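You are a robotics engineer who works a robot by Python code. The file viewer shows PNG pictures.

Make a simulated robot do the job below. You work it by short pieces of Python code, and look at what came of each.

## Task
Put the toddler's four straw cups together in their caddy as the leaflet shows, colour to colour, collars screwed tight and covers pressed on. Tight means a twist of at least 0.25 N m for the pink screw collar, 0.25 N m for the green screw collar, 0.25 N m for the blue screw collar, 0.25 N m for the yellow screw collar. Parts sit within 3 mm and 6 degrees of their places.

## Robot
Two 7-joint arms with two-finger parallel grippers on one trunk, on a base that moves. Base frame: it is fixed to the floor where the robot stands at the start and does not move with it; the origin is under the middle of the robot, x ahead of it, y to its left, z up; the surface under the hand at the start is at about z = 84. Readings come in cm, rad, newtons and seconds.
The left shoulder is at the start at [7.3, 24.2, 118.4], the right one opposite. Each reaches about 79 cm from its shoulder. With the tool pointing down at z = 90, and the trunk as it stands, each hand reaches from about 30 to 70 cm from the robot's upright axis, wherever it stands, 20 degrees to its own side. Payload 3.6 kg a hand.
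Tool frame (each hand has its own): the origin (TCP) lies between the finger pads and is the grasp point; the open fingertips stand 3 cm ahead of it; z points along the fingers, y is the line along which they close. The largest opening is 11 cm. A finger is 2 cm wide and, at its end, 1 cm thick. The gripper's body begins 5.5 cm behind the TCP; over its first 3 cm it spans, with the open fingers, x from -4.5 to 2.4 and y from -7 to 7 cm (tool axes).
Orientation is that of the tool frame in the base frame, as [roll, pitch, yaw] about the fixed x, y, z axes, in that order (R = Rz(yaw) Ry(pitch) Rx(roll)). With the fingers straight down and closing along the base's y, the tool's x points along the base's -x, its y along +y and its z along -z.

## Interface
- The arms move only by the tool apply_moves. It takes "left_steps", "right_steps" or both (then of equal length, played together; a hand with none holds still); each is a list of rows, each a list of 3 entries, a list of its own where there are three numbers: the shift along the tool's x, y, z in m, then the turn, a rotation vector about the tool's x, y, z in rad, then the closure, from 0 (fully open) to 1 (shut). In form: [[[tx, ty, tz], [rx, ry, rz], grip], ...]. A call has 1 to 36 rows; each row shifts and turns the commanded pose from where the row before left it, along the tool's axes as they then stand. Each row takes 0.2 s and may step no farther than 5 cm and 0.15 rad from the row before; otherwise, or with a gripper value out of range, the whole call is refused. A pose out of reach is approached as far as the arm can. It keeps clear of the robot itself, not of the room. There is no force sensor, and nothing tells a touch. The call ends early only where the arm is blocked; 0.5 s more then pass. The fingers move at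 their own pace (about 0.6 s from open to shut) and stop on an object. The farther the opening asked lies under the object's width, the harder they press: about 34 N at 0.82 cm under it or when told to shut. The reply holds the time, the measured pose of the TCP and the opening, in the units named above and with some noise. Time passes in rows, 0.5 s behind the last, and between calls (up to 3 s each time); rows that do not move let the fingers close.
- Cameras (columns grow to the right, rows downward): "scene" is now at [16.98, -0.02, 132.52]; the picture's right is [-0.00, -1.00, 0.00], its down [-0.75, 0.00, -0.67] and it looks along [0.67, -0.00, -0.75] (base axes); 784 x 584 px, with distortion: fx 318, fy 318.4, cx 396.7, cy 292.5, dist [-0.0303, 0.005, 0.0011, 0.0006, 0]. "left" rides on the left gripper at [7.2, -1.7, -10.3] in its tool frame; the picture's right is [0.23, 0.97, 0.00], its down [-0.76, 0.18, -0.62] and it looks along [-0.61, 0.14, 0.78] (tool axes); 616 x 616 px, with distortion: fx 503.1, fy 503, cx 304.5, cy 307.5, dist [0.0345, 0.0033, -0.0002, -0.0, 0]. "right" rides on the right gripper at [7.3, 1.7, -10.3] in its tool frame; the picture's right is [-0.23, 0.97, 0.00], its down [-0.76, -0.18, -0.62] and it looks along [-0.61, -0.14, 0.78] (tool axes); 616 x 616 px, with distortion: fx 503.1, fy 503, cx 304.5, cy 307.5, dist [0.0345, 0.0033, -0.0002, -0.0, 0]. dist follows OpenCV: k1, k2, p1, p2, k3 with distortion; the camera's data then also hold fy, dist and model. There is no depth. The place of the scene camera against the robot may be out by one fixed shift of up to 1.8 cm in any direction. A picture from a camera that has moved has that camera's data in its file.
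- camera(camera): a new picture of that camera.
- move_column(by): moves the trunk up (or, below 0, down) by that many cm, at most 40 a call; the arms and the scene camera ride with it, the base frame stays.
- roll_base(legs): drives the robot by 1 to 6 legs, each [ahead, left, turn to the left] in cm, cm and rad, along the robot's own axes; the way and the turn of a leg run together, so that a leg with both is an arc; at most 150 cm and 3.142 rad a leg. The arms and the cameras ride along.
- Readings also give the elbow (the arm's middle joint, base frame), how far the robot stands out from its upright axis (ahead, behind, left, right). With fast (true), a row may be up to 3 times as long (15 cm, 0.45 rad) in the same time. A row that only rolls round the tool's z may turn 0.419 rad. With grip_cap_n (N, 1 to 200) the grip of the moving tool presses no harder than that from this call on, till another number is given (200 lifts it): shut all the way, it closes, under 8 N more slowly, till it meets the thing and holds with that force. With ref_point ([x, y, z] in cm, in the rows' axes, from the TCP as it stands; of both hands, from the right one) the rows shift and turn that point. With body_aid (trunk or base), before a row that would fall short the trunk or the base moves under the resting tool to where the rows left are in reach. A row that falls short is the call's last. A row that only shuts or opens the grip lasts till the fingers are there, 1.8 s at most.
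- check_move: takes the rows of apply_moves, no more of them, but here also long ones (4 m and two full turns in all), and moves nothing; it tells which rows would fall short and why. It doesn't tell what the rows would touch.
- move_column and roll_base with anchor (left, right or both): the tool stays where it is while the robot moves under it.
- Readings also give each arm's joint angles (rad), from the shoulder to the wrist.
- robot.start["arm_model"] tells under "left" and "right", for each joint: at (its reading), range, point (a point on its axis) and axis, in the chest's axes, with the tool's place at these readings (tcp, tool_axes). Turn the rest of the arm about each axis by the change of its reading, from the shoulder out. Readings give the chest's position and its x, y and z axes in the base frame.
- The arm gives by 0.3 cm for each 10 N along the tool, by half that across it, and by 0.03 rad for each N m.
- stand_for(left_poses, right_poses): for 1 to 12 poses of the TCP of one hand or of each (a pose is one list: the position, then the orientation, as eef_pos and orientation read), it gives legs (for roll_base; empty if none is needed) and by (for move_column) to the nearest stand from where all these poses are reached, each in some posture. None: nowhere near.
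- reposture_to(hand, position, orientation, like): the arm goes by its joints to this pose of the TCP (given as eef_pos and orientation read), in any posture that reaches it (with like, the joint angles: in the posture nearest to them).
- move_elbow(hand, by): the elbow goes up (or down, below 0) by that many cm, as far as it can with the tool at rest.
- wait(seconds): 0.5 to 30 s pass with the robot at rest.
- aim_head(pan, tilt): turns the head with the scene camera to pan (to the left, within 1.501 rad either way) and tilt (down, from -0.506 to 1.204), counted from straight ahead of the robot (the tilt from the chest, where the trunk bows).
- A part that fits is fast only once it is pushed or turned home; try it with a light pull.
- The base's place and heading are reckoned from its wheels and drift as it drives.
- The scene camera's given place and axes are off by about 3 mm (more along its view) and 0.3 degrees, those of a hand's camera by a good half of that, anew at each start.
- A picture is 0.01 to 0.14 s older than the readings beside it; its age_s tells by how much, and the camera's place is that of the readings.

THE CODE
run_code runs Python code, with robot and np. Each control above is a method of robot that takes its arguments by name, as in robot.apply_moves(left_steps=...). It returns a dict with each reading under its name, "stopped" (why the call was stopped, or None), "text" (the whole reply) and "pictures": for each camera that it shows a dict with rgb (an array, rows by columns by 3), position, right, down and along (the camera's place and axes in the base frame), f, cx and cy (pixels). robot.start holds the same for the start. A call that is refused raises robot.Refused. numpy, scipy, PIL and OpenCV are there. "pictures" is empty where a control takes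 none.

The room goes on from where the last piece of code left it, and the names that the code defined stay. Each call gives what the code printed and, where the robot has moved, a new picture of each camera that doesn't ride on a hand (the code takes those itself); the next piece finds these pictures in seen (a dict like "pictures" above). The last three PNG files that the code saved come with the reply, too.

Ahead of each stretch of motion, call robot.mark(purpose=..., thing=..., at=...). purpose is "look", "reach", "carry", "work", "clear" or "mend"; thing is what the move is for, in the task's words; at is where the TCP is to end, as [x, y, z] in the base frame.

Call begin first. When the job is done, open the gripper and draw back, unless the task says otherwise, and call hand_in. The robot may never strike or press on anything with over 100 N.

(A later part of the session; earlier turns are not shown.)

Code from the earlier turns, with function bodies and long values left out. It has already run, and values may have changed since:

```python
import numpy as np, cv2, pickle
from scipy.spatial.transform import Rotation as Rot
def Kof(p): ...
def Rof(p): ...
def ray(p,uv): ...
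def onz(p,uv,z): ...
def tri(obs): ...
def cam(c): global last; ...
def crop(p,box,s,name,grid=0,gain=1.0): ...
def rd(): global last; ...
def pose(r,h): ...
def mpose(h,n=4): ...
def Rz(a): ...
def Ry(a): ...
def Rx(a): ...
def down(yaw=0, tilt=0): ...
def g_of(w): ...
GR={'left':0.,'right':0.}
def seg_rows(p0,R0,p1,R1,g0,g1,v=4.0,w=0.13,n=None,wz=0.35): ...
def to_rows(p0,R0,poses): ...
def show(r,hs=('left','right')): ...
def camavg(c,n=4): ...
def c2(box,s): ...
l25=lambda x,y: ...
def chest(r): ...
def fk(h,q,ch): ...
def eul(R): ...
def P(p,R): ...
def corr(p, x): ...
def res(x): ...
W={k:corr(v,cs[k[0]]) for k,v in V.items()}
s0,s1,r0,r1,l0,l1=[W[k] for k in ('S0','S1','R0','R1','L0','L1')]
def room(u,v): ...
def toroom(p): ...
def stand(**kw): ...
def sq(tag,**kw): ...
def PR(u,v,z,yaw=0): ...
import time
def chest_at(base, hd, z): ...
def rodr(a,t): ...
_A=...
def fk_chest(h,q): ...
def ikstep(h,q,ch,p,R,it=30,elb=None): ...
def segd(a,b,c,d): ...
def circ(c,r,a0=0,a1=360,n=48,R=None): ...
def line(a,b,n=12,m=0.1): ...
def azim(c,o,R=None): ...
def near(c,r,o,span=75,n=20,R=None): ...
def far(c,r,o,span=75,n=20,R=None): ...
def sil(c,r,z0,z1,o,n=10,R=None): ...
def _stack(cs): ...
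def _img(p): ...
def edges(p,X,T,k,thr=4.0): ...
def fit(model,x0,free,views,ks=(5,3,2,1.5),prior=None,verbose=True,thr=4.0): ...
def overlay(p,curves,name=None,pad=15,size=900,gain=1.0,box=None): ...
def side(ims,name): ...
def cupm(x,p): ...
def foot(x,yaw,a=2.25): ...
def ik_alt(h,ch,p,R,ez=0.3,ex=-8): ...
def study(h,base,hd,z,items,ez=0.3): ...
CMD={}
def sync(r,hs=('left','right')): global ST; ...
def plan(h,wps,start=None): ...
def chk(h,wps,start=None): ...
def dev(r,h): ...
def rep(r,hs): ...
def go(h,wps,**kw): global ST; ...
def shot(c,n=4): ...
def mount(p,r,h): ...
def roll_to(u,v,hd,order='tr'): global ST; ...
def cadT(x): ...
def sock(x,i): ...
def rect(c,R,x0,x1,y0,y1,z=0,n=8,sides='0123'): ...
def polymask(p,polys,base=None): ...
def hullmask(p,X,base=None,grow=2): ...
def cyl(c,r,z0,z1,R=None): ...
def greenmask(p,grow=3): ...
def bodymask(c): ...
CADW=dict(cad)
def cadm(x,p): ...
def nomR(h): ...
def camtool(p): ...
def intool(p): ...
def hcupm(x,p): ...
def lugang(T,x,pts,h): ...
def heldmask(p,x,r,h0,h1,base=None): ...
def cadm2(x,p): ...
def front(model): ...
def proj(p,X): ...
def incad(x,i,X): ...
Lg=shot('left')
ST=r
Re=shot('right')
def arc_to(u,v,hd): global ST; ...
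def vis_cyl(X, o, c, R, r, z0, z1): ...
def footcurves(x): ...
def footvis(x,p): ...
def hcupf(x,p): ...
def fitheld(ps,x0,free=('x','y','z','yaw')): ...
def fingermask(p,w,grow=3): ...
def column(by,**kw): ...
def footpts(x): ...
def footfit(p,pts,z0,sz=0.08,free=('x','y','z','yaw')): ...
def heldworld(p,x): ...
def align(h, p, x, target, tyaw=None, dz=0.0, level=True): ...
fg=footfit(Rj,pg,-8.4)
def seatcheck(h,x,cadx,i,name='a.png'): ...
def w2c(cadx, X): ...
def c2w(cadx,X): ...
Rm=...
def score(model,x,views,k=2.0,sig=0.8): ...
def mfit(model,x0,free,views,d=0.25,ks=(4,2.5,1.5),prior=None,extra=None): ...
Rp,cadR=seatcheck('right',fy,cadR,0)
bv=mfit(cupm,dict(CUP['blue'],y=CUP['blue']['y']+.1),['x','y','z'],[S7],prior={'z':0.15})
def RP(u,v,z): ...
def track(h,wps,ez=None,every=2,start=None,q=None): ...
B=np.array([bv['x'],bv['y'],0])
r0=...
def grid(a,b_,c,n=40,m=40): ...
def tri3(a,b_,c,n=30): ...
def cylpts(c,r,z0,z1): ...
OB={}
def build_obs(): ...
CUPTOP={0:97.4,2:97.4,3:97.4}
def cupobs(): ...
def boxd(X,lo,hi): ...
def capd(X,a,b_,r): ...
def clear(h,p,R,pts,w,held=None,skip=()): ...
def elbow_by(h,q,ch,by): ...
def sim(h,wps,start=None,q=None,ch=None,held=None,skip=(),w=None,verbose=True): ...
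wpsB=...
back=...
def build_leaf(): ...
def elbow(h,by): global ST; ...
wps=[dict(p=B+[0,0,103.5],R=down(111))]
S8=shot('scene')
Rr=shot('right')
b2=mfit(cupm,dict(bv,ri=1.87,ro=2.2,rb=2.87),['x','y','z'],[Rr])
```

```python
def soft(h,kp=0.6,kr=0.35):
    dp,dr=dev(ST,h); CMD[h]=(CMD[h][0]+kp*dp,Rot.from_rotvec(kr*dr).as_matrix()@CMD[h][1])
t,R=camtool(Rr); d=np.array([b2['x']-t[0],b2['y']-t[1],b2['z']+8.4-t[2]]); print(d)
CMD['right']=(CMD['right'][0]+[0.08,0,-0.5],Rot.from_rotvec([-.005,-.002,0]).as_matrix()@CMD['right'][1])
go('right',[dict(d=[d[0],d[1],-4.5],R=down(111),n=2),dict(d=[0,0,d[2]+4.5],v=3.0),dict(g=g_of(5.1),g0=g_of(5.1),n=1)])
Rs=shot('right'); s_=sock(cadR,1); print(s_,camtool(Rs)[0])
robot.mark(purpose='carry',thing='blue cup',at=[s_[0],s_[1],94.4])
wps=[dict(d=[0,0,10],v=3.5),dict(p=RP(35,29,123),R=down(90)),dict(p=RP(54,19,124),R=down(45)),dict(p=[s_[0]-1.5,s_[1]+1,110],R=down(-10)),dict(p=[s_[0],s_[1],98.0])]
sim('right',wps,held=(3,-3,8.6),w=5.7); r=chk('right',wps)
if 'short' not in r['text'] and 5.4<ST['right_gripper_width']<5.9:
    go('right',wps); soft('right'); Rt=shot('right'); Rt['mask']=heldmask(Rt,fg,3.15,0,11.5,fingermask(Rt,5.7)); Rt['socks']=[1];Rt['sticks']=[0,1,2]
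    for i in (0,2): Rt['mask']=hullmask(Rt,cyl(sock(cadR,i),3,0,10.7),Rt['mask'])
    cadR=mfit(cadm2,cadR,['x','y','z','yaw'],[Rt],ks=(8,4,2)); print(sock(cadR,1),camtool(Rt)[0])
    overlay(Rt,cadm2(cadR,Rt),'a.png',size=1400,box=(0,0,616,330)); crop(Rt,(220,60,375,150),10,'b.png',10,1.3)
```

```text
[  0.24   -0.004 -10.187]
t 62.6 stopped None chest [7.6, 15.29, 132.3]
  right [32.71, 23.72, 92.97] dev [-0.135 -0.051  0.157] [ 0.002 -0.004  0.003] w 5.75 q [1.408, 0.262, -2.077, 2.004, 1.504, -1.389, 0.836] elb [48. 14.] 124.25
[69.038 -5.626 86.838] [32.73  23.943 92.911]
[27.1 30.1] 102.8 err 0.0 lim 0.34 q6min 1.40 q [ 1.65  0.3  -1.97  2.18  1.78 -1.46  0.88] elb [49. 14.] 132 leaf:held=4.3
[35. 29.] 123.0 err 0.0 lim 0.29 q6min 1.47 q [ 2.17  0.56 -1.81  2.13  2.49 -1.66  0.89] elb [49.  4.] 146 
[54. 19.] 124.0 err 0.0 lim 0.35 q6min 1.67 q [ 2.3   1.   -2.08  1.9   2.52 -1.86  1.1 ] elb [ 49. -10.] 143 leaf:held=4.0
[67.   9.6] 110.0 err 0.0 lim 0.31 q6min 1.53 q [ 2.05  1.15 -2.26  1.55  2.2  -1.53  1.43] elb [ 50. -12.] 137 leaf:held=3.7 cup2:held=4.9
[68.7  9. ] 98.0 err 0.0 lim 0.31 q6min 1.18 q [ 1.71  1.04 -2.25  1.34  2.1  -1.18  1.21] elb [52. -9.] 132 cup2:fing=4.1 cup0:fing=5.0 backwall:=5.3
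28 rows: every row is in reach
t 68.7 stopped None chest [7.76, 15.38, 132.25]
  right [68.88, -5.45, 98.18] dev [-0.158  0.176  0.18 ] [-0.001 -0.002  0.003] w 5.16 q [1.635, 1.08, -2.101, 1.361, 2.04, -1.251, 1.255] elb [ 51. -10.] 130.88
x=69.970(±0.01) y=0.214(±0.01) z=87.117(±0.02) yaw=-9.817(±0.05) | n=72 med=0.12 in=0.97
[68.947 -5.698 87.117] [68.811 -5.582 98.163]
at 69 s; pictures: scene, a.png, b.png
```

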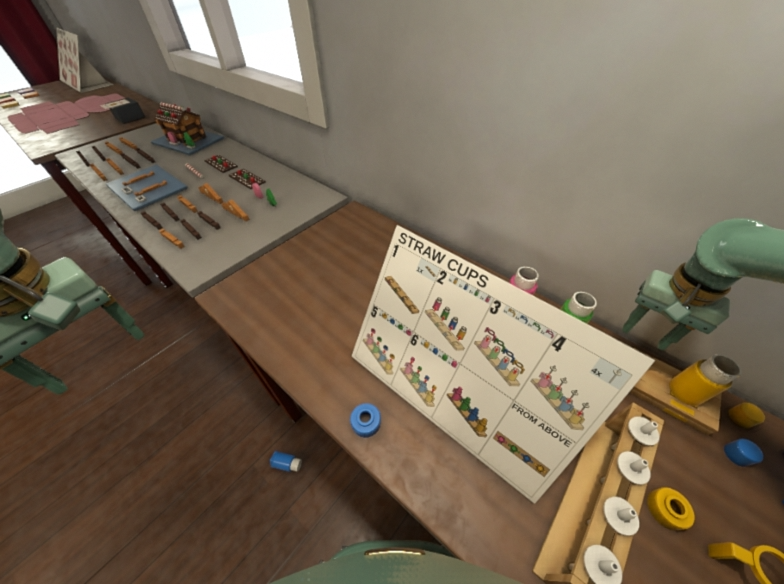

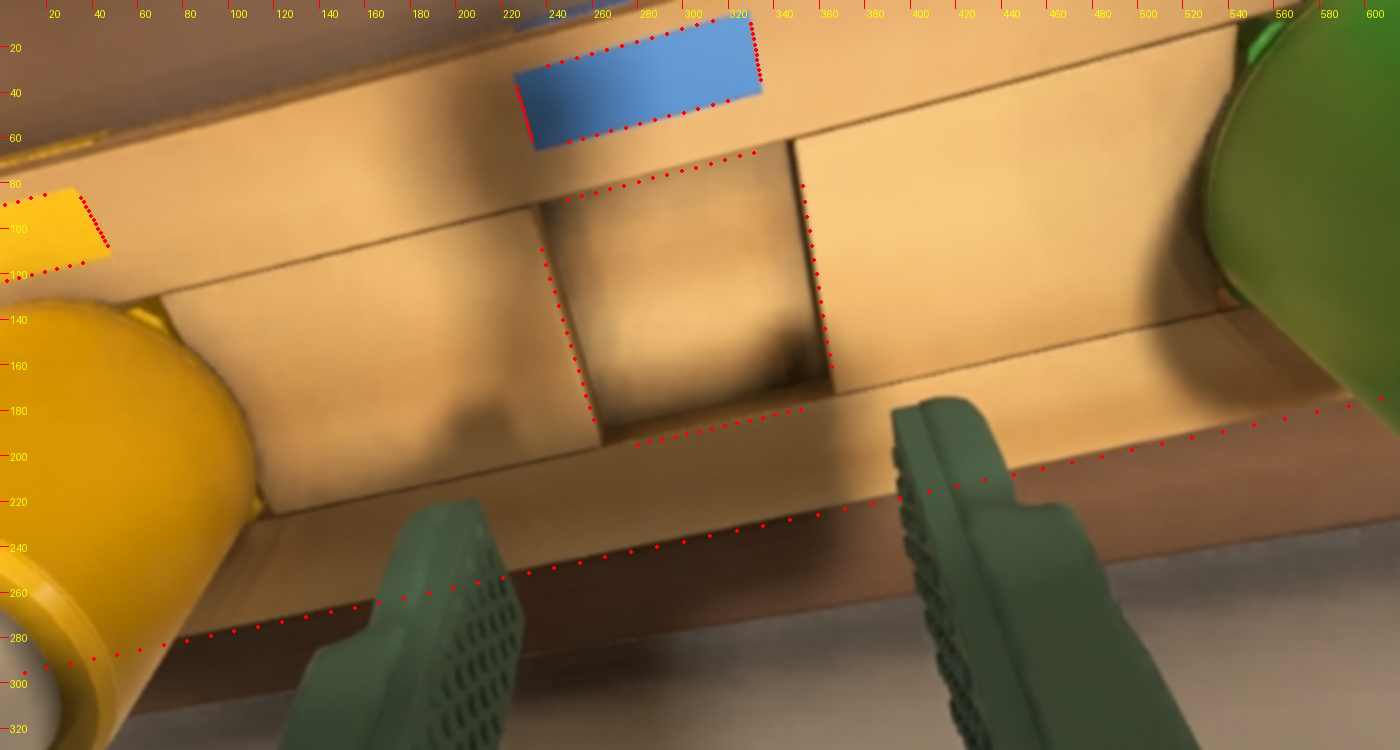

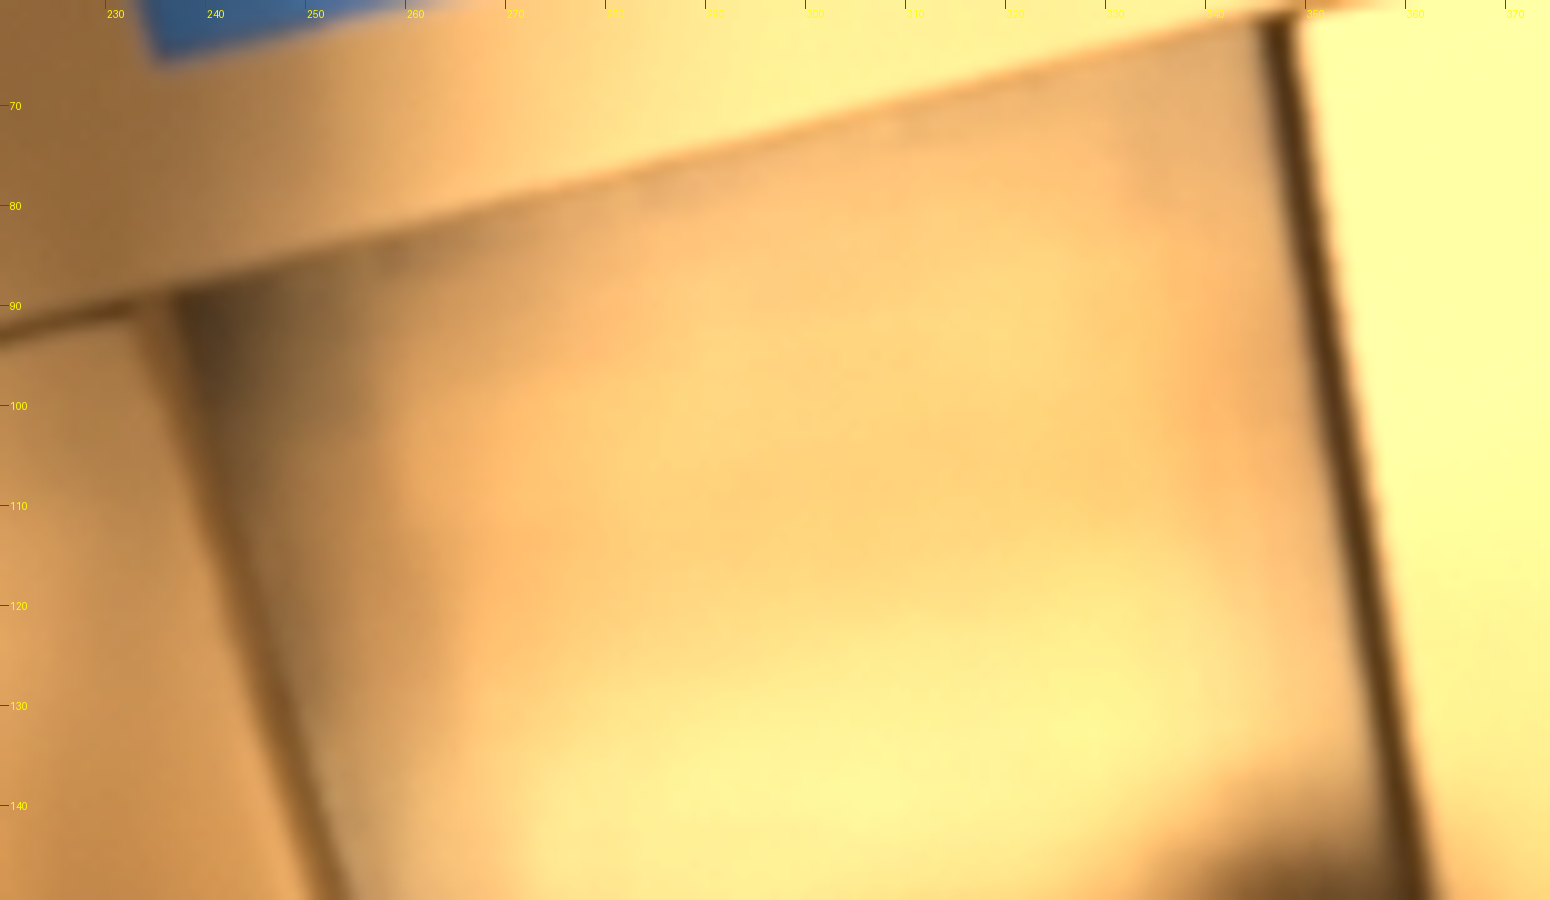

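```python
S9=shot('scene',8)
print('cup on floor',onz(S9,(286,462),2.9),toroom(onz(S9,(286,462),2.9)))
side([crop(Rs,(0,0,616,616),1.4,None,50,1.3),crop(S9,(255,435,315,490),12,None,10,1.5)],'a.png')
side([crop(S8,(330,390,400,450),10,None,10),crop(S9,(330,390,400,450),10,None,10)],'b.png')
c=onz(S9,(286,462),2.9)
for z in (3,5,6,7,8,9,10,12,15):
    for h in ('left','right'):
        sq((h,z),**{h+'_poses':[P([c[0],c[1],z],down(30))]})
print(ST['text'])
```

```text
cup on floor [26.014 75.107  2.9  ] [ 9.692 78.891]
('left', 3) legs: None by: None None
('right', 3) legs: None by: None None
('left', 5) legs: None by: None None
('right', 5) legs: None by: None None
('left', 6) legs: None by: None None
('right', 6) legs: None by: None None
('left', 7) legs: None by: None None
('right', 7) legs: None by: None None
('left', 8) legs: None by: None None
('right', 8) legs: None by: None None
('left', 9) legs: None by: None None
('right', 9) legs: None by: None None
('left', 10) legs: None by: None None
('right', 10) legs: None by: None None
('left', 12) legs: None by: None None
('right', 12) legs: None by: None None
('left', 15) legs: None by: None None
('right', 15) legs: None by: None None
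time_s: 68.7
left_eef_pos: [17.9, 64.31, 111.51]
left_orientation: [3.137, 0.003, -1.706]
left_gripper_width: 8.53
left_joint angles: [1.143, 1.45, -1.114, 2.168, -2.26, 1.937, -2.117]
left_elbow: [-10.73, 67.5, 130.27]
right_eef_pos: [68.88, -5.45, 98.18]
right_orientation: [-3.141, 0.002, 2.97]
right_gripper_width: 5.16
right_joint angles: [1.635, 1.08, -2.101, 1.361, 2.04, -1.251, 1.255]
right_elbow: [48.1, -20.31, 130.88]
right joints allow a turn about the tool's z of: [1.745, -4.363]
trunk travel left (down, up): [-43.6, 32.7]
robot x, y, heading: [6.04, 14.58, 0.49]
stands out: [51.9, 32.5, 61.6, 57.4]
chest position: [7.76, 15.38, 132.25]
chest axes: [[0.8818, 0.4686, -0.0539], [-0.4693, 0.883, 0.0001], [0.0476, 0.0252, 0.9985]]
head pan, tilt: [-0.002, 0.841]
at 69 s; pictures: scene, a.png, b.png
```

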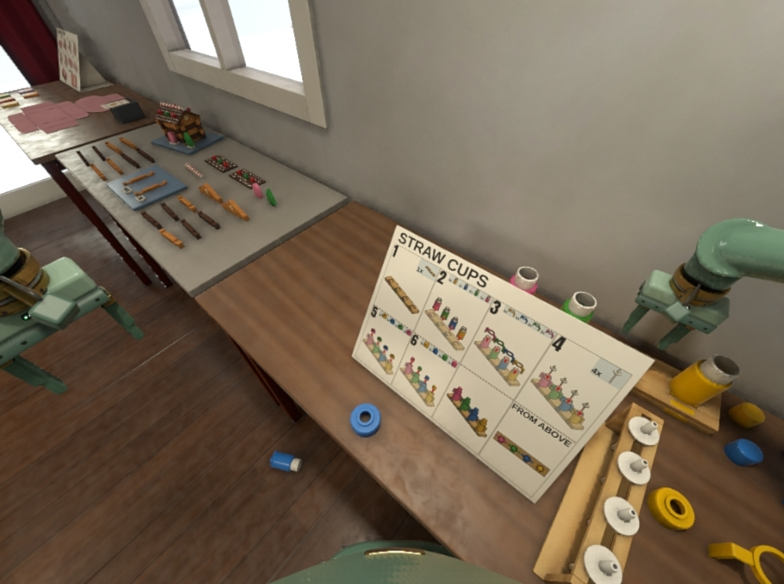

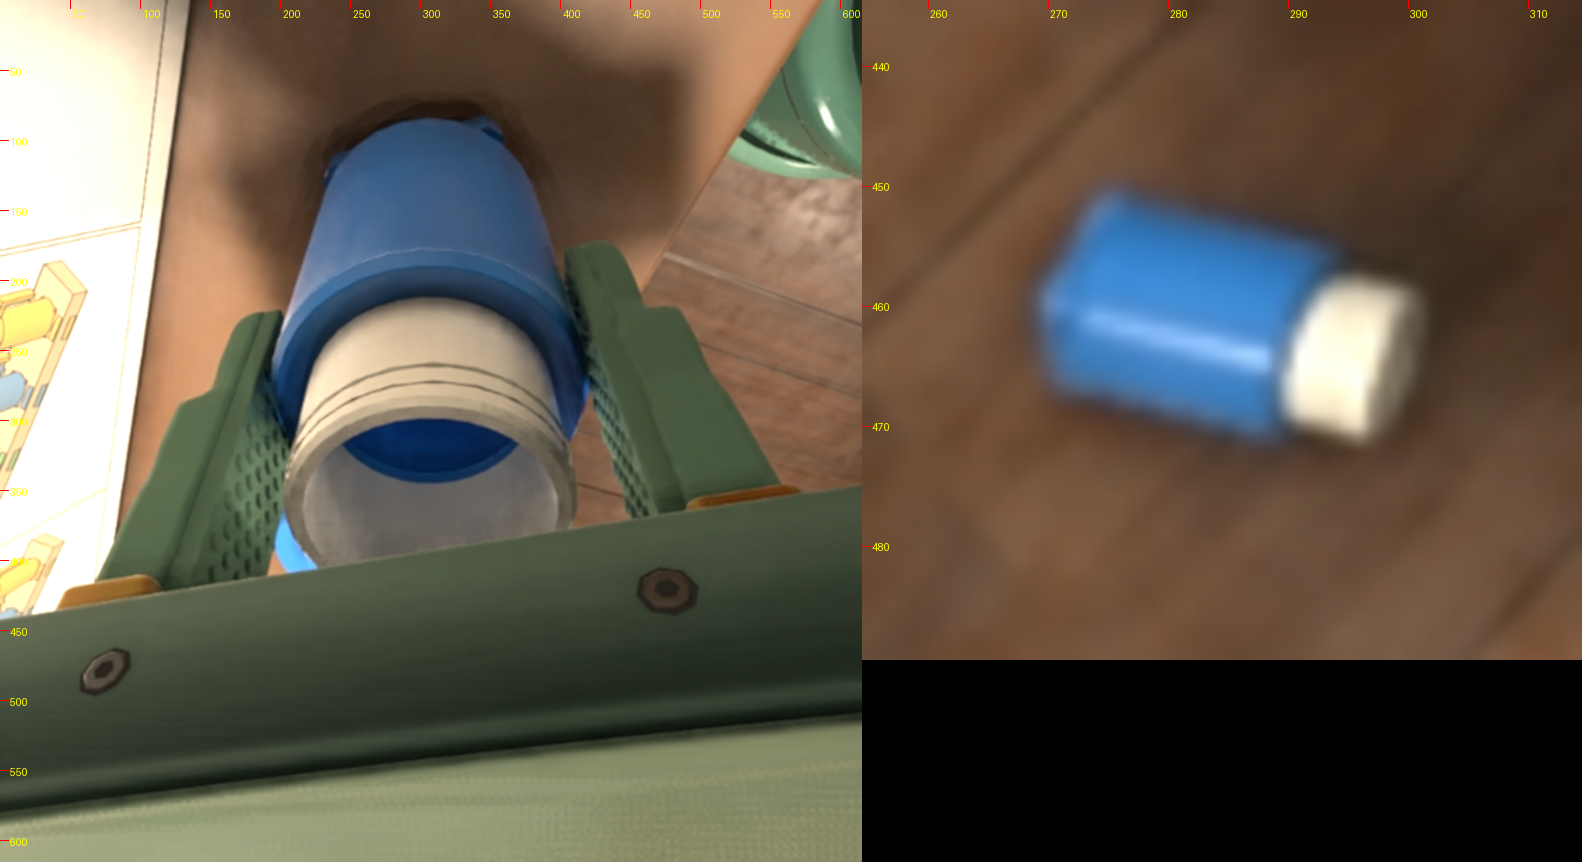

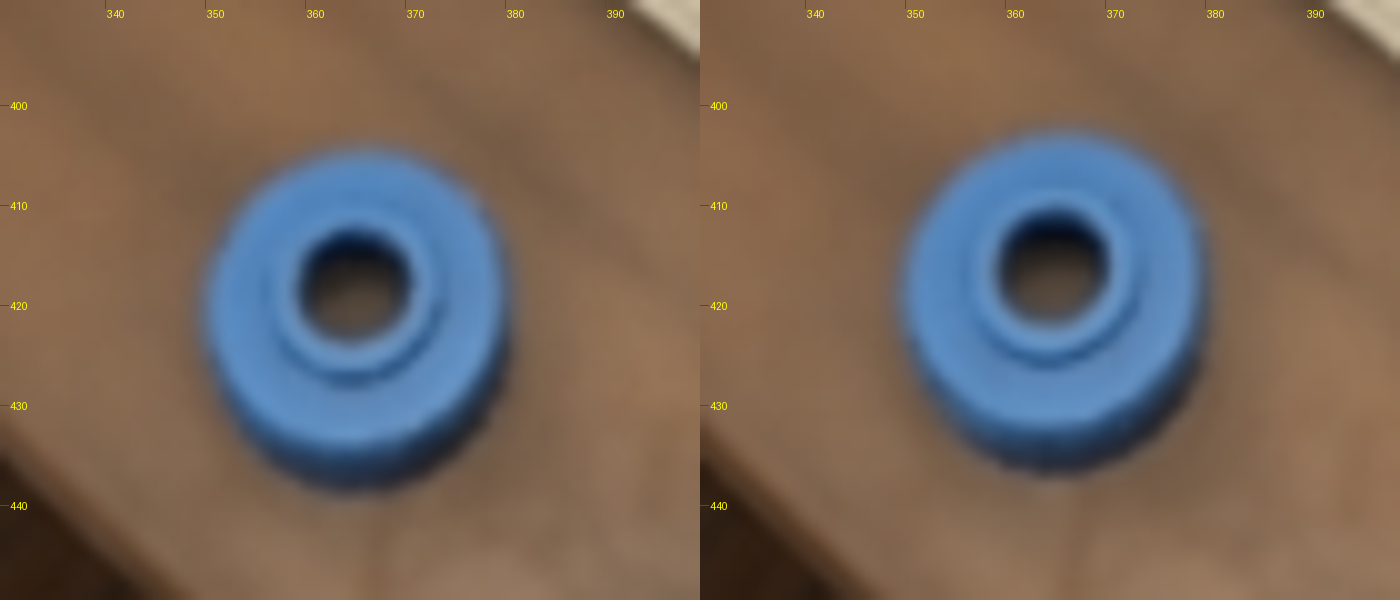

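```python
for xy in [(26,75),(5,60),(-10,50),(-15,30)]:
    for z in (3,6,9,12,15,20,25,30,40):
        r=stand(left_poses=[P([*xy,z],down(90))])
        if r.get('legs') is not None: print(xy,z,r['text'].replace('\n',' ')); break
    else: print(xy,'none')
p0,R0=CMD['left']
for tgt in ([0,55,5],[0,55,15],[-5,45,5],[-5,45,10]):
    rows=[[(R0.T@(np.array(tgt)-p0)/100).tolist(),[0,0,0],0.2]]
    print(tgt,robot.check_move(left_steps=rows)['text'])
```

```text
(26, 75) 20 legs: [[7.5, 30.0, 0.0], [0.0, 0.0, -0.524]] by: -40.0
(5, 60) 20 legs: [[-7.5, 15.0, 0.0]] by: -40.0
(-10, 50) 20 legs: [[-15.0, 15.0, 0.0]] by: -40.0
(-15, 30) 20 legs: [[-30.0, 0.0, 0.0]] by: -40.0
[0, 55, 5] left hand would fall short: row 1 (row 1: the arm is stretched; short by 54.1 cm and 0.0 rad; no clear posture reaches the last pose from here; with body_aid the robot looks for a place from which the rows are in reach)
[0, 55, 15] left hand would fall short: row 1 (row 1: the arm is stretched; short by 43.8 cm and 0.0 rad; the last pose is in reach with the trunk moved by -40.0 cm; with body_aid the robot looks for a place from which the rows are in reach)
[-5, 45, 5] left hand would fall short: row 1 (row 1: the arm is stretched; short by 52.7 cm and 0.0 rad; no clear posture reaches the last pose from here; with body_aid the robot looks for a place from which the rows are in reach)
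[-5, 45, 10] left hand would fall short: row 1 (row 1: the arm is stretched; short by 47.7 cm and 0.0 rad; no clear posture reaches the last pose from here; with body_aid the robot looks for a place from which the rows are in reach)
at 69 s; pictures: scene
```

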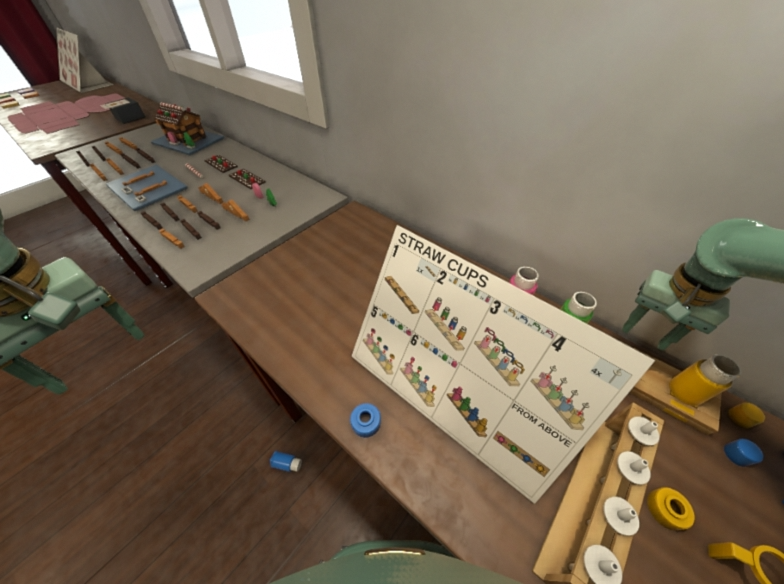

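```python
bx,by_,bh=ST['robot x, y, heading']
def rel(x,y,z): return np.array([bx,by_,0])+Rz(np.degrees(bh))@np.array([x,y,z])
def ask(h,p,R):
    p0,R0=CMD[h]
    rows=[[(R0.T@(np.array(p)-p0)/100).tolist(),Rot.from_matrix(R0.T@R).as_rotvec().tolist(),0.5]]
    return robot.check_move(**{h+'_steps':rows})['text']
t0=time.time()
for xy in [(12,30),(12,36),(12,42),(20,36),(28,30),(36,24),(4,36)]:
    lo,hi=4,24; txt=''
    for k in range(6):
        z=(lo+hi)/2; s=ask('left',rel(*xy,z),down(np.degrees(bh)-90))
        if 'in reach with the trunk' in s: hi=z; txt=s[s.find('trunk moved'):][:26]
        else: lo=z
    print(xy,round(hi,1),txt)
print(time.time()-t0)
```

```text
(12, 30) 12.8 trunk moved by -40.0 cm; w
(12, 36) 13.7 trunk moved by -40.0 cm; w
(12, 42) 15.2 trunk moved by -40.0 cm; w
(20, 36) 13.4 trunk moved by -40.0 cm; w
(28, 30) 13.1 trunk moved by -40.0 cm; w
(36, 24) 14.6 trunk moved by -40.0 cm; w
(4, 36) 15.2 trunk moved by -40.0 cm; w
19.93489933013916
at 69 s; pictures: scene
```

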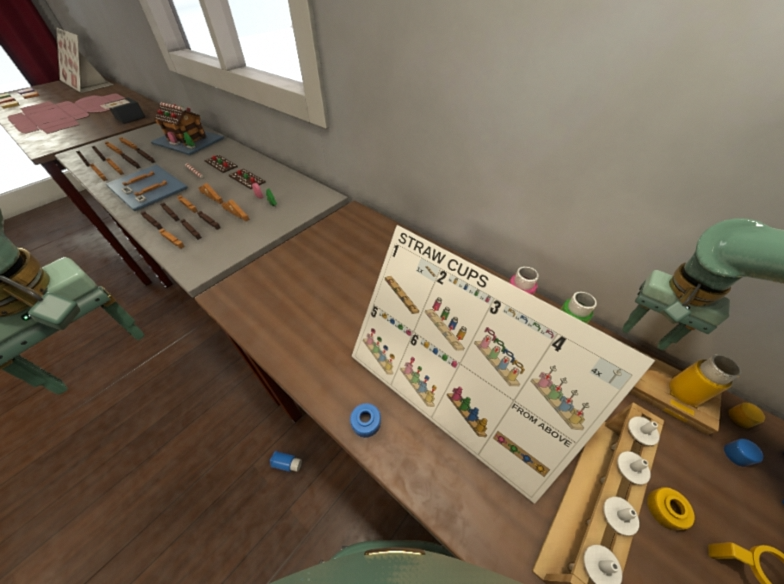

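```python
foot_=onz(S9,(272.5,458.7),2.9); mouth_=onz(S9,(298.3,465),2.9)
print(toroom(foot_),toroom(mouth_),np.linalg.norm(mouth_-foot_),np.degrees(np.arctan2(*(toroom(mouth_)-toroom(foot_))[::-1])))
print('legs',toroom(onz(S9,(297,421),0)),toroom(onz(S9,(300,408),0)))
def strawm(x,p):
    o=p['position']; R=Rx(x.get('rx',0))@Ry(x.get('ry',0)); c=np.array([x['x'],x['y'],x['z']]); Z=lambda h:c+R@[0,0,h]
    return [circ(Z(0),x['rd'],R=R,n=40),far(Z(x['hs']),x['rs'],o,80,10,R=R),circ(Z(x['hs']),x['rh'],R=R,n=12)]+sil(c,x['rs'],.5,x['hs']-.3,o,8,R=R)
st0=dict(x=49.83,y=-6.36,z=94.5,rd=2.3,rs=.6,hs=3.1,rh=.3)
for p in (r0,r1): p.pop('mask',None)
st4=mfit(strawm,st0,['x','y','z','rd','rs','hs'],[r0,r1,s0],d=.15,ks=(3,2,1.5))
side([overlay(p,strawm(st4,p),size=550) for p in (r0,r1,s0)],'a.png')
crop(Re,(360,0,616,390),3.5,'b.png',20)
```

```text
[ 6.867 84.143] [12.23  74.165] 11.327972550040384 -61.739430626726325
legs [23.426 89.862] [28.123 93.5  ]
Traceback (most recent call last):
  File "code56", line 10, in <module>
    st4=mfit(strawm,st0,['x','y','z','rd','rs','hs'],[r0,r1,s0],d=.15,ks=(3,2,1.5))
  File "code44", line 18, in mfit
    return fit(model,best[1],free,views,ks=ks[-1:],prior=prior)
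                     ~~~~^^^
TypeError: 'NoneType' object is not subscriptable
at 69 s; pictures: none, as the robot has not moved
```

```python
s0,s1,r0,r1,l0,l1=[W[k] for k in ('S0','S1','R0','R1','L0','L1')]
for p in (r0,r1): p.pop('mask',None)
st4=mfit(strawm,st0,['x','y','z','rd','rs','hs'],[r0,r1,s0],d=.15,ks=(3,2,1.5))
side([overlay(p,strawm(st4,p),size=550) for p in (r0,r1,s0)],'a.png')
crop(Re,(360,0,616,390),3.5,'b.png',20)
```

```text
x=49.851(±0.02) y=-6.339(±0.01) z=94.918(±0.04) rd=2.155(±0.01) rs=0.581(±0.01) hs=2.521(±0.03) | n=219 med=0.21 in=0.91
at 69 s; pictures: a.png, b.png
```

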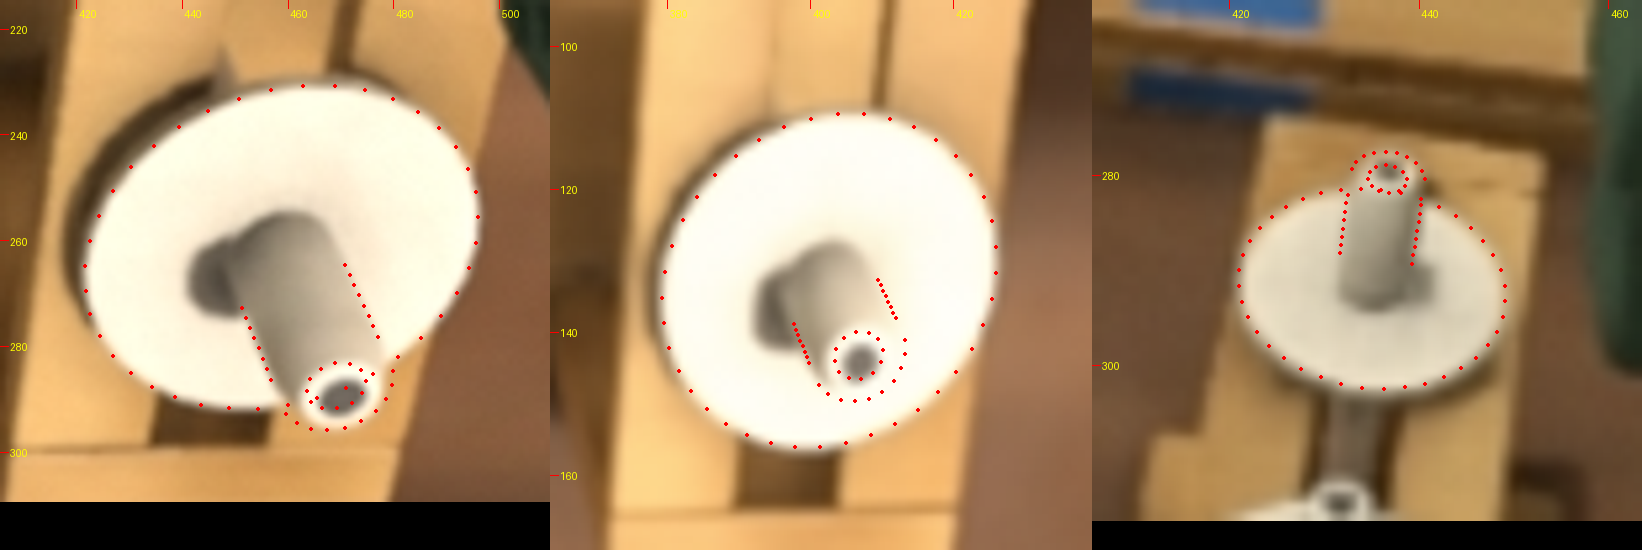

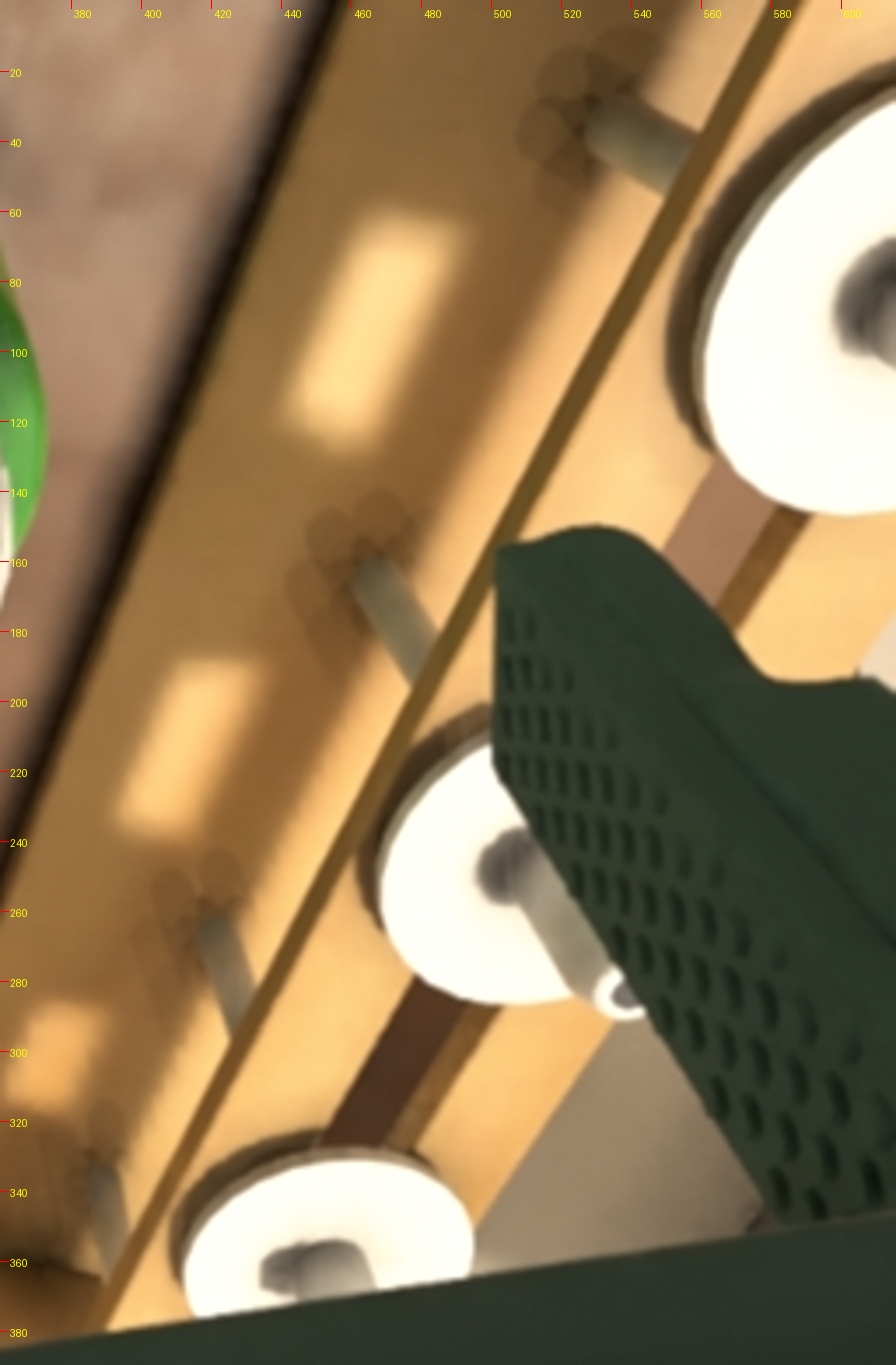

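```python
def ringT(x): return np.array([x['x'],x['y'],x['z']]),Rx(x.get('rx',0))@Ry(x.get('ry',0))@Rz(x['yaw'])
def ringm(x,p):
    # origin: centre of the top face; x along the handles; legs go down
    c,R=ringT(x); o=p['position']; f=lambda *v:c+R@np.array(v); ol=R.T@(o-c); hw,rl=x['hw'],x['rl']; zt=-x.get('dz',0)
    out=[circ(c,x['ri'],R=R,n=40),circ(c,x['ro'],25,155,18,R=R),circ(c,x['ro'],205,335,18,R=R)]
    for s in (-1,1):
        out+=[line(f(s*3.0,hw,zt),f(s*rl,hw,zt),6),line(f(s*3.0,-hw,zt),f(s*rl,-hw,zt),6),line(f(s*rl,-hw,zt),f(s*rl,hw,zt),5,.15)]
        if p.get('legs',True):
            xs=s*rl if s*ol[0]>rl else s*(rl-x['lt'])
            ys=np.sign(ol[1])*hw
            if s*ol[0]>rl: out+=[line(f(xs,yy,-.8),f(xs,yy,-x['ll']),6) for yy in (-hw,hw)]+[line(f(xs,-hw,-x['ll']),f(xs,hw,-x['ll']),4,.2)]
            elif abs(ol[1])>6: out+=[line(f(xx,ys,-1.8),f(xx,ys,-x['ll']),6) for xx in (s*rl,s*(rl-x['lt']))]
    return out
rg0=dict(x=41.1,y=-26.6,z=88.6,yaw=87.7,ri=2.3,ro=2.9,hw=.8,rl=5.2,ll=4.3,lt=.6,dz=0)
ry_=mfit(ringm,rg0,['x','y','z','yaw','ri','ro','hw','rl','ll','lt'],[r0,r1,s0,s1],d=.15,ks=(3,2,1.5))
Lg['mask']=fingermask(Lg,8.6)
print(onz(Lg,(407,224.5),88.6),onz(Lg,(355,245),88.6),onz(Lg,(461,207),88.6))
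c_=onz(Lg,(407,224.5),88.6); d_=onz(Lg,(461,207),88.6)-onz(Lg,(355,245),88.6)
rp_=mfit(ringm,dict(ry_,x=c_[0],y=c_[1],yaw=np.degrees(np.arctan2(d_[1],d_[0]))),['x','y','yaw','ri','ro','hw','rl','ll','lt'],[Lg],d=.15,ks=(3,2,1.5))
Rm['mask']=fingermask(Rm,8.2)
rb_=mfit(ringm,dict(ry_,x=59.3,y=-35.0,z=88.85,yaw=-13),['x','y','yaw'],[Rm],d=.25,ks=(4,2,1.5))
rbw=mfit(ringm,dict(ry_,x=59.2,y=-35.2,yaw=-13),['x','y','yaw','z'],[r1,s1],d=.25,ks=(3,2,1.5))
side([overlay(r0,ringm(ry_,r0),size=700),overlay(Lg,ringm(rp_,Lg),size=700),overlay(Rm,ringm(rb_,Rm),size=600)],'a.png')
```

```text
x=41.128(±0.01) y=-26.480(±0.02) z=88.961(±0.04) yaw=87.497(±0.16) ri=2.257(±0.01) ro=2.916(±0.01) hw=0.851(±0.01) rl=5.194(±0.02) ll=4.986(±0.13) lt=-0.039(±0.04) | n=505 med=0.29 in=0.88
[72.508 33.961 88.6  ] [76.308 30.35  88.6  ] [69.136 37.69  88.6  ]
code15:61: RuntimeWarning: invalid value encountered in sqrt
  try: sd=np.sqrt(np.diag(np.linalg.inv(s.jac.T@s.jac)))*0.5
Traceback (most recent call last):
  File "code58", line 20, in <module>
    rp_=mfit(ringm,dict(ry_,x=c_[0],y=c_[1],yaw=np.degrees(np.arctan2(d_[1],d_[0]))),['x','y','yaw','ri','ro','hw','rl','ll','lt'],[Lg],d=.15,ks=(3,2,1.5))
  File "code44", line 18, in mfit
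    return fit(model,best[1],free,views,ks=ks[-1:],prior=prior)
  File "code15", line 58, in fit
    s=least_squares(f,[x[a] for a in free],loss='cauchy',f_scale=max(0.4,k/4),diff_step=None,x_scale=1.0)
  File "code15", line 55, in f
    X,_=_stack(model(y,p)); r.append((((proj(p,X)-E)*n).sum(1))[ok])
                                        ~~~~~~~~~^~
ValueError: operands could not be broadcast together with shapes (142,2) (134,2)
at 69 s; pictures: none, as the robot has not moved
```

```python
def ringm(x,p):
    c,R=ringT(x); f=lambda *v:c+R@np.array(v); hw,rl=x['hw'],x['rl']
    out=[circ(c,x['ri'],R=R,n=40),circ(c,x['ro'],25,155,18,R=R),circ(c,x['ro'],205,335,18,R=R)]
    for s in (-1,1): out+=[line(f(s*3.0,hw,0),f(s*rl,hw,0),6),line(f(s*3.0,-hw,0),f(s*rl,-hw,0),6),line(f(s*rl,-hw,0),f(s*rl,hw,0),5,.15)]
    return out
def ringlegs(x):
    c,R=ringT(x); f=lambda *v:c+R@np.array(v); hw,rl=x['hw'],x['rl']; out=[]
    for s in (-1,1):
        for xx in (s*rl,s*(rl-x['lt'])):
            out+=[line(f(xx,yy,-x['th']),f(xx,yy,-x['ll']),6,0) for yy in (-hw,hw)]
    return out+[circ(f(0,0,-x['th']),x['ri'],R=R,n=30)]
rg0.update(th=.6,z=88.9,ll=4.6,ri=2.3,ro=2.9,hw=.85,rl=5.2)
ry_=mfit(ringm,rg0,['x','y','z','yaw','ri','ro','hw','rl'],[r0,r1,s0,s1],d=.15,ks=(3,2,1.5))
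rp_=mfit(ringm,dict(ry_,x=c_[0],y=c_[1],yaw=np.degrees(np.arctan2(d_[1],d_[0]))),['x','y','yaw','ri','ro','hw','rl'],[Lg],d=.15,ks=(3,2,1.5))
rb_=mfit(ringm,dict(ry_,x=59.3,y=-35.0,z=89.1,yaw=-13),['x','y','yaw'],[Rm],d=.25,ks=(4,2,1.5))
rbw=mfit(ringm,dict(ry_,x=59.2,y=-35.2,yaw=-13),['x','y','yaw','z'],[r1,s1],d=.25,ks=(3,2,1.5))
side([overlay(p,ringm(x,p)+ringlegs(x),size=sz) for p,x,sz in ((r0,ry_,900),(Lg,rp_,800))],'a.png')
side([overlay(Rm,ringm(rb_,Rm)+ringlegs(rb_),size=700),crop(Re,(0,170,210,310),5,None,20)],'b.png')
```

```text
x=41.139(±0.01) y=-26.484(±0.02) z=88.955(±0.04) yaw=87.913(±0.13) ri=2.258(±0.01) ro=2.914(±0.01) hw=0.797(±0.01) rl=5.180(±0.02) | n=390 med=0.23 in=0.89
x=72.658(±0.01) y=33.955(±0.01) yaw=133.844(±0.26) ri=2.257(±0.01) ro=2.904(±0.01) hw=0.712(±0.02) rl=5.243(±0.03) | n=91 med=0.08 in=0.97
x=59.236(±0.02) y=-34.748(±0.01) yaw=-19.589(±0.47) | n=79 med=0.37 in=0.94
x=59.247(±0.08) y=-35.208(±0.06) yaw=-12.423(±0.31) z=88.619(±0.14) | n=211 med=0.29 in=0.93
at 69 s; pictures: a.png, b.png
```

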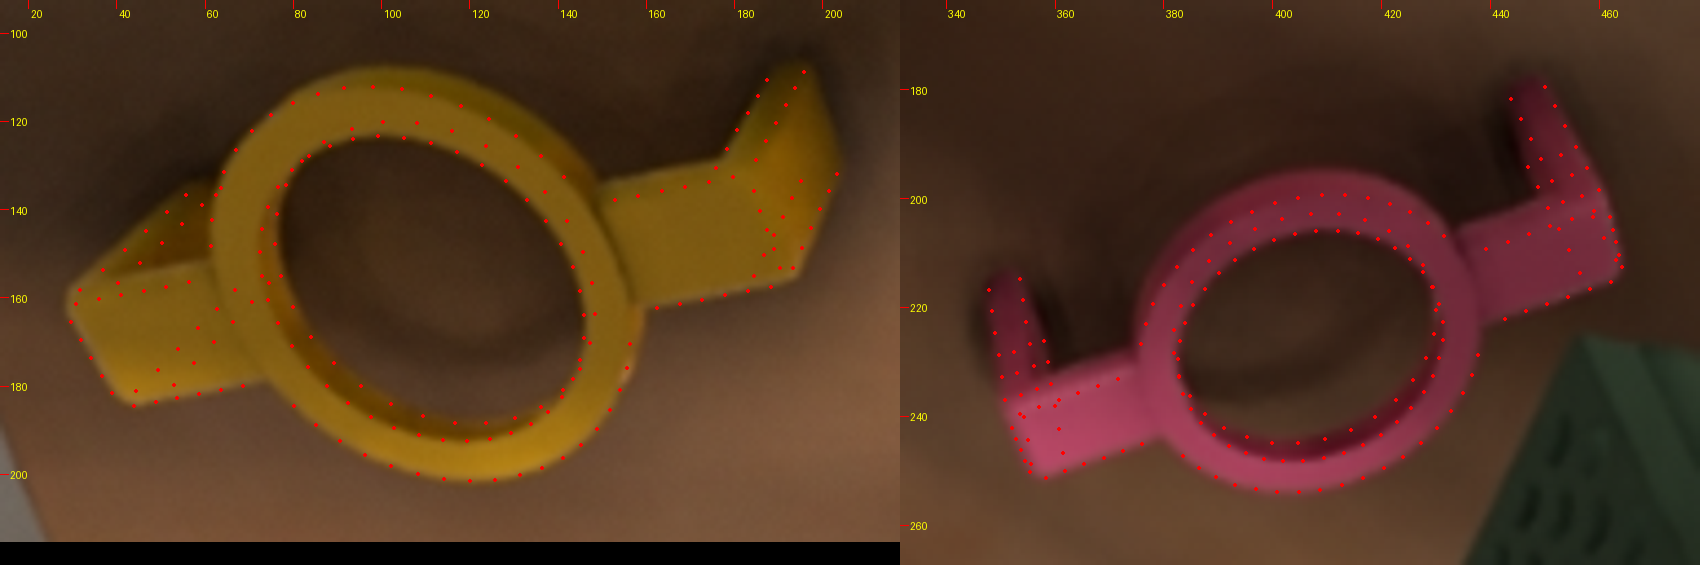

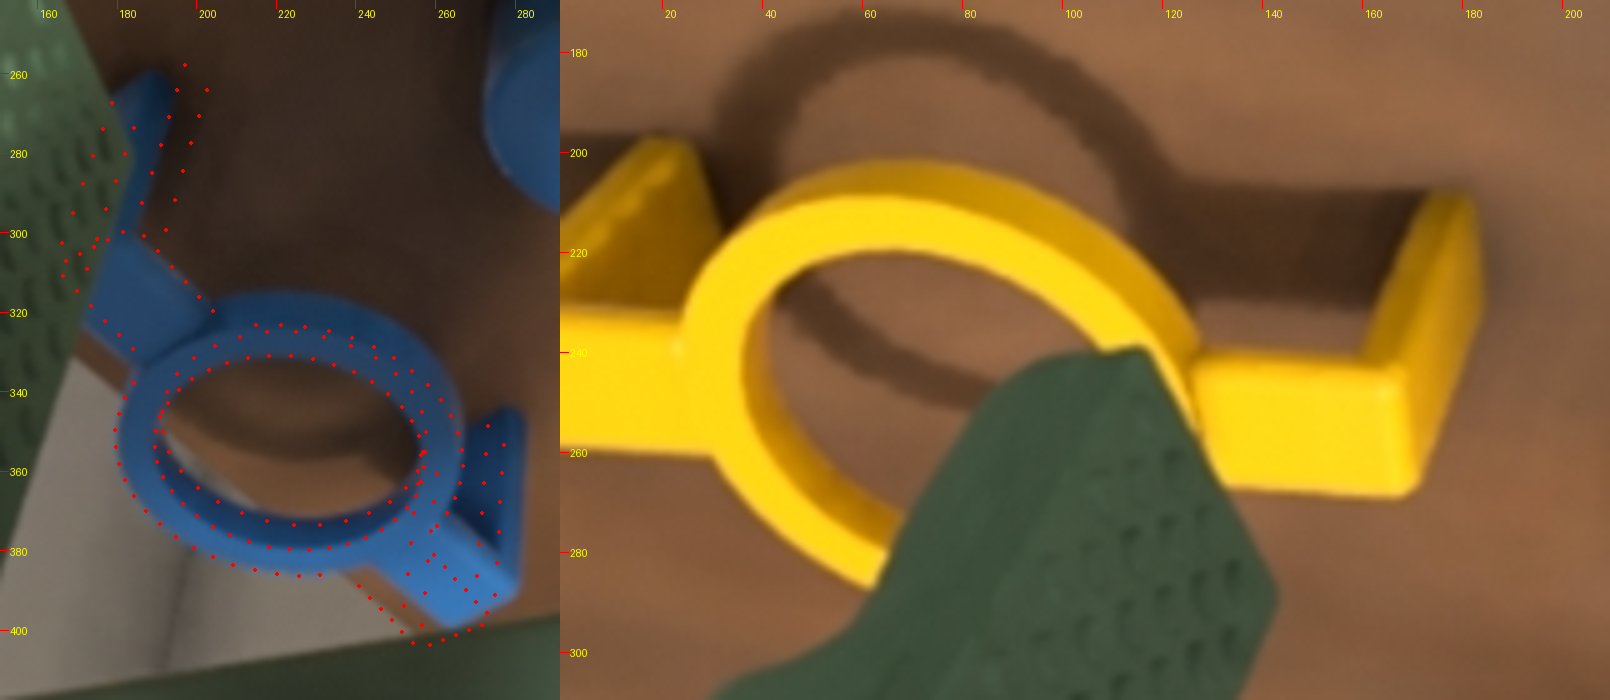

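```python
RING=dict(ri=2.27,ro=2.9,hw=.8,rl=5.22,ll=4.7,lt=.6,th=.9)
def ringpts(x):
    return np.vstack([_stack(ringm(x,None))[0],_stack(ringlegs(x))[0]])
OB['yring']=ringpts(dict(ry_,**RING)); OB['gring']=ringpts(dict(RING,x=24.5,y=-24.9,z=88.9,yaw=73.9))
OB['bcover']=cylpts((59.6,-27.3),1.95,84.3,87.5); OB['ycover']=cylpts((67.7,-29),1.95,84.3,87.5); OB['gcover']=cylpts((31.7,-28.3),1.95,84.3,87.5)
OB['ycol']=cylpts((44.3,-15.4),2.8,84.3,86.9); OB['gcol']=cylpts((24.1,-12.7),2.8,84.3,86.9); OB['bcol']=cylpts((34,35.4),2.8,84.3,86.9)
OB['pcol']=cylpts((61.5,11.1),2.8,84.3,86.9); OB['pcover']=cylpts((64.3,22.9),1.95,84.3,87.5)
br=dict(RING,x=59.3,y=-34.8,z=89.1,yaw=-12.5); TAU=33
Rt_=down(br['yaw'],TAU); cross=np.array([br['x'],br['y'],br['z']-.5])-4.65*Rz(br['yaw'])[:,0]; gp=cross-1.2*Rt_[:,2]; print(gp)
wps=[dict(d=[0,0,5],g=g_of(4.2)),dict(p=[56,-24,104],R=down(-12.5,12)),dict(p=gp-9*Rt_[:,2],R=Rt_),dict(p=gp),dict(d=[0,0,12])]
sim('right',wps); chk('right',wps);
```

```text
[ 54.122 -33.652  89.606]
[68.6  9.1] 103.1 err 0.0 lim 0.47 q6min 1.28 q [ 1.76  1.13 -2.1   1.43  2.09 -1.39  1.32] elb [ 51. -11.] 133 cup2:fing=4.6 backwall:=5.4 cup0:fing=5.6
[ 59.8 -11.7] 104.0 err 0.0 lim 0.44 q6min 1.39 q [ 1.87  1.97 -2.05  2.    1.65 -1.47  1.24] elb [ 34. -29.] 128 cup0:fing=3.1
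[ 55.1 -21.5] 97.2 err 0.0 lim 0.09 q6min 0.91 q [ 1.97  2.47 -2.27  2.03  1.01 -0.91  0.85] elb [ 19. -30.] 123 rightwall:=6.0
[ 60.  -21.6] 89.6 err 0.0 lim 0.02 q6min 0.76 q [ 2.24  2.35 -2.55  1.7   0.91 -0.76  0.78] elb [ 24. -28.] 118 bcover:fing=2.6 yring:cam=3.1
[ 60.  -21.6] 101.6 err 0.0 lim 0.06 q6min 0.79 q [ 1.95  2.33 -2.14  1.97  1.19 -1.01  0.86] elb [ 23. -31.] 124 bcover:fing=3.1 yring:cam=4.6
18 rows: every row is in reach
at 69 s; pictures: scene
```

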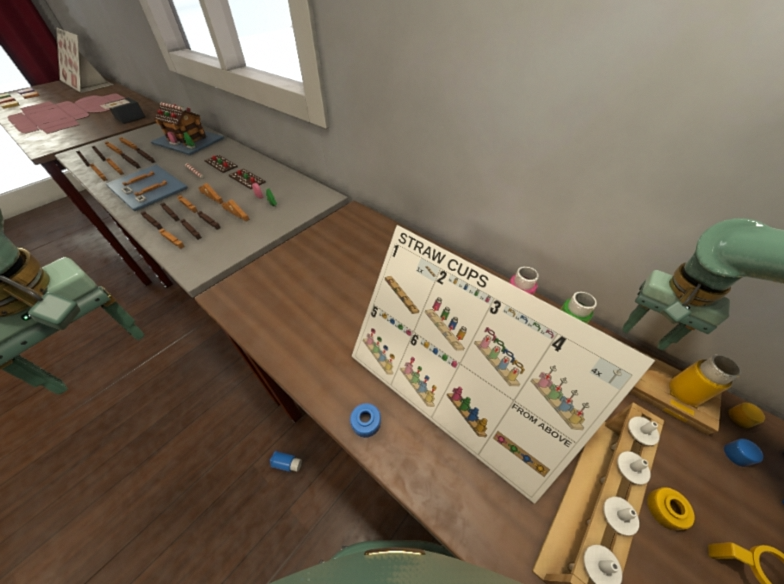

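```python
robot.mark(purpose='mend',thing='blue handle ring, as a hook for the fallen blue cup',at=gp.tolist())
go('right',wps[:3]); soft('right')
Ru=shot('right'); Ru['mask']=fingermask(Ru,4.2)
br2=mfit(ringm,br,['x','y','yaw'],[Ru],d=.3,ks=(6,3,2)); br3=mfit(ringm,br2,['x','y','z','yaw'],[Ru],d=.1,ks=(4,3,2)); print(camtool(Ru)[0])
overlay(Ru,ringm(br2,Ru)+ringlegs(br2),'a.png',size=1400,box=(100,0,520,380))
```

```text
t 72.1 stopped None chest [7.77, 15.26, 132.03]
  right [49.39, -32.82, 97.06] dev [ 0.053 -0.229 -0.094] [-0.001  0.002 -0.001] w 4.24 q [1.854, 2.4, -2.274, 2.026, 0.956, -0.806, 0.939] elb [ 20. -31.] 125.29
x=58.823(±0.01) y=-34.673(±0.01) yaw=-12.040(±0.18) | n=76 med=0.59 in=0.71
x=59.291(±0.05) y=-34.867(±0.02) z=88.772(±0.03) yaw=-12.334(±0.11) | n=75 med=0.21 in=0.92
[ 49.223 -32.872  96.982]
at 72 s; pictures: scene, a.png
```

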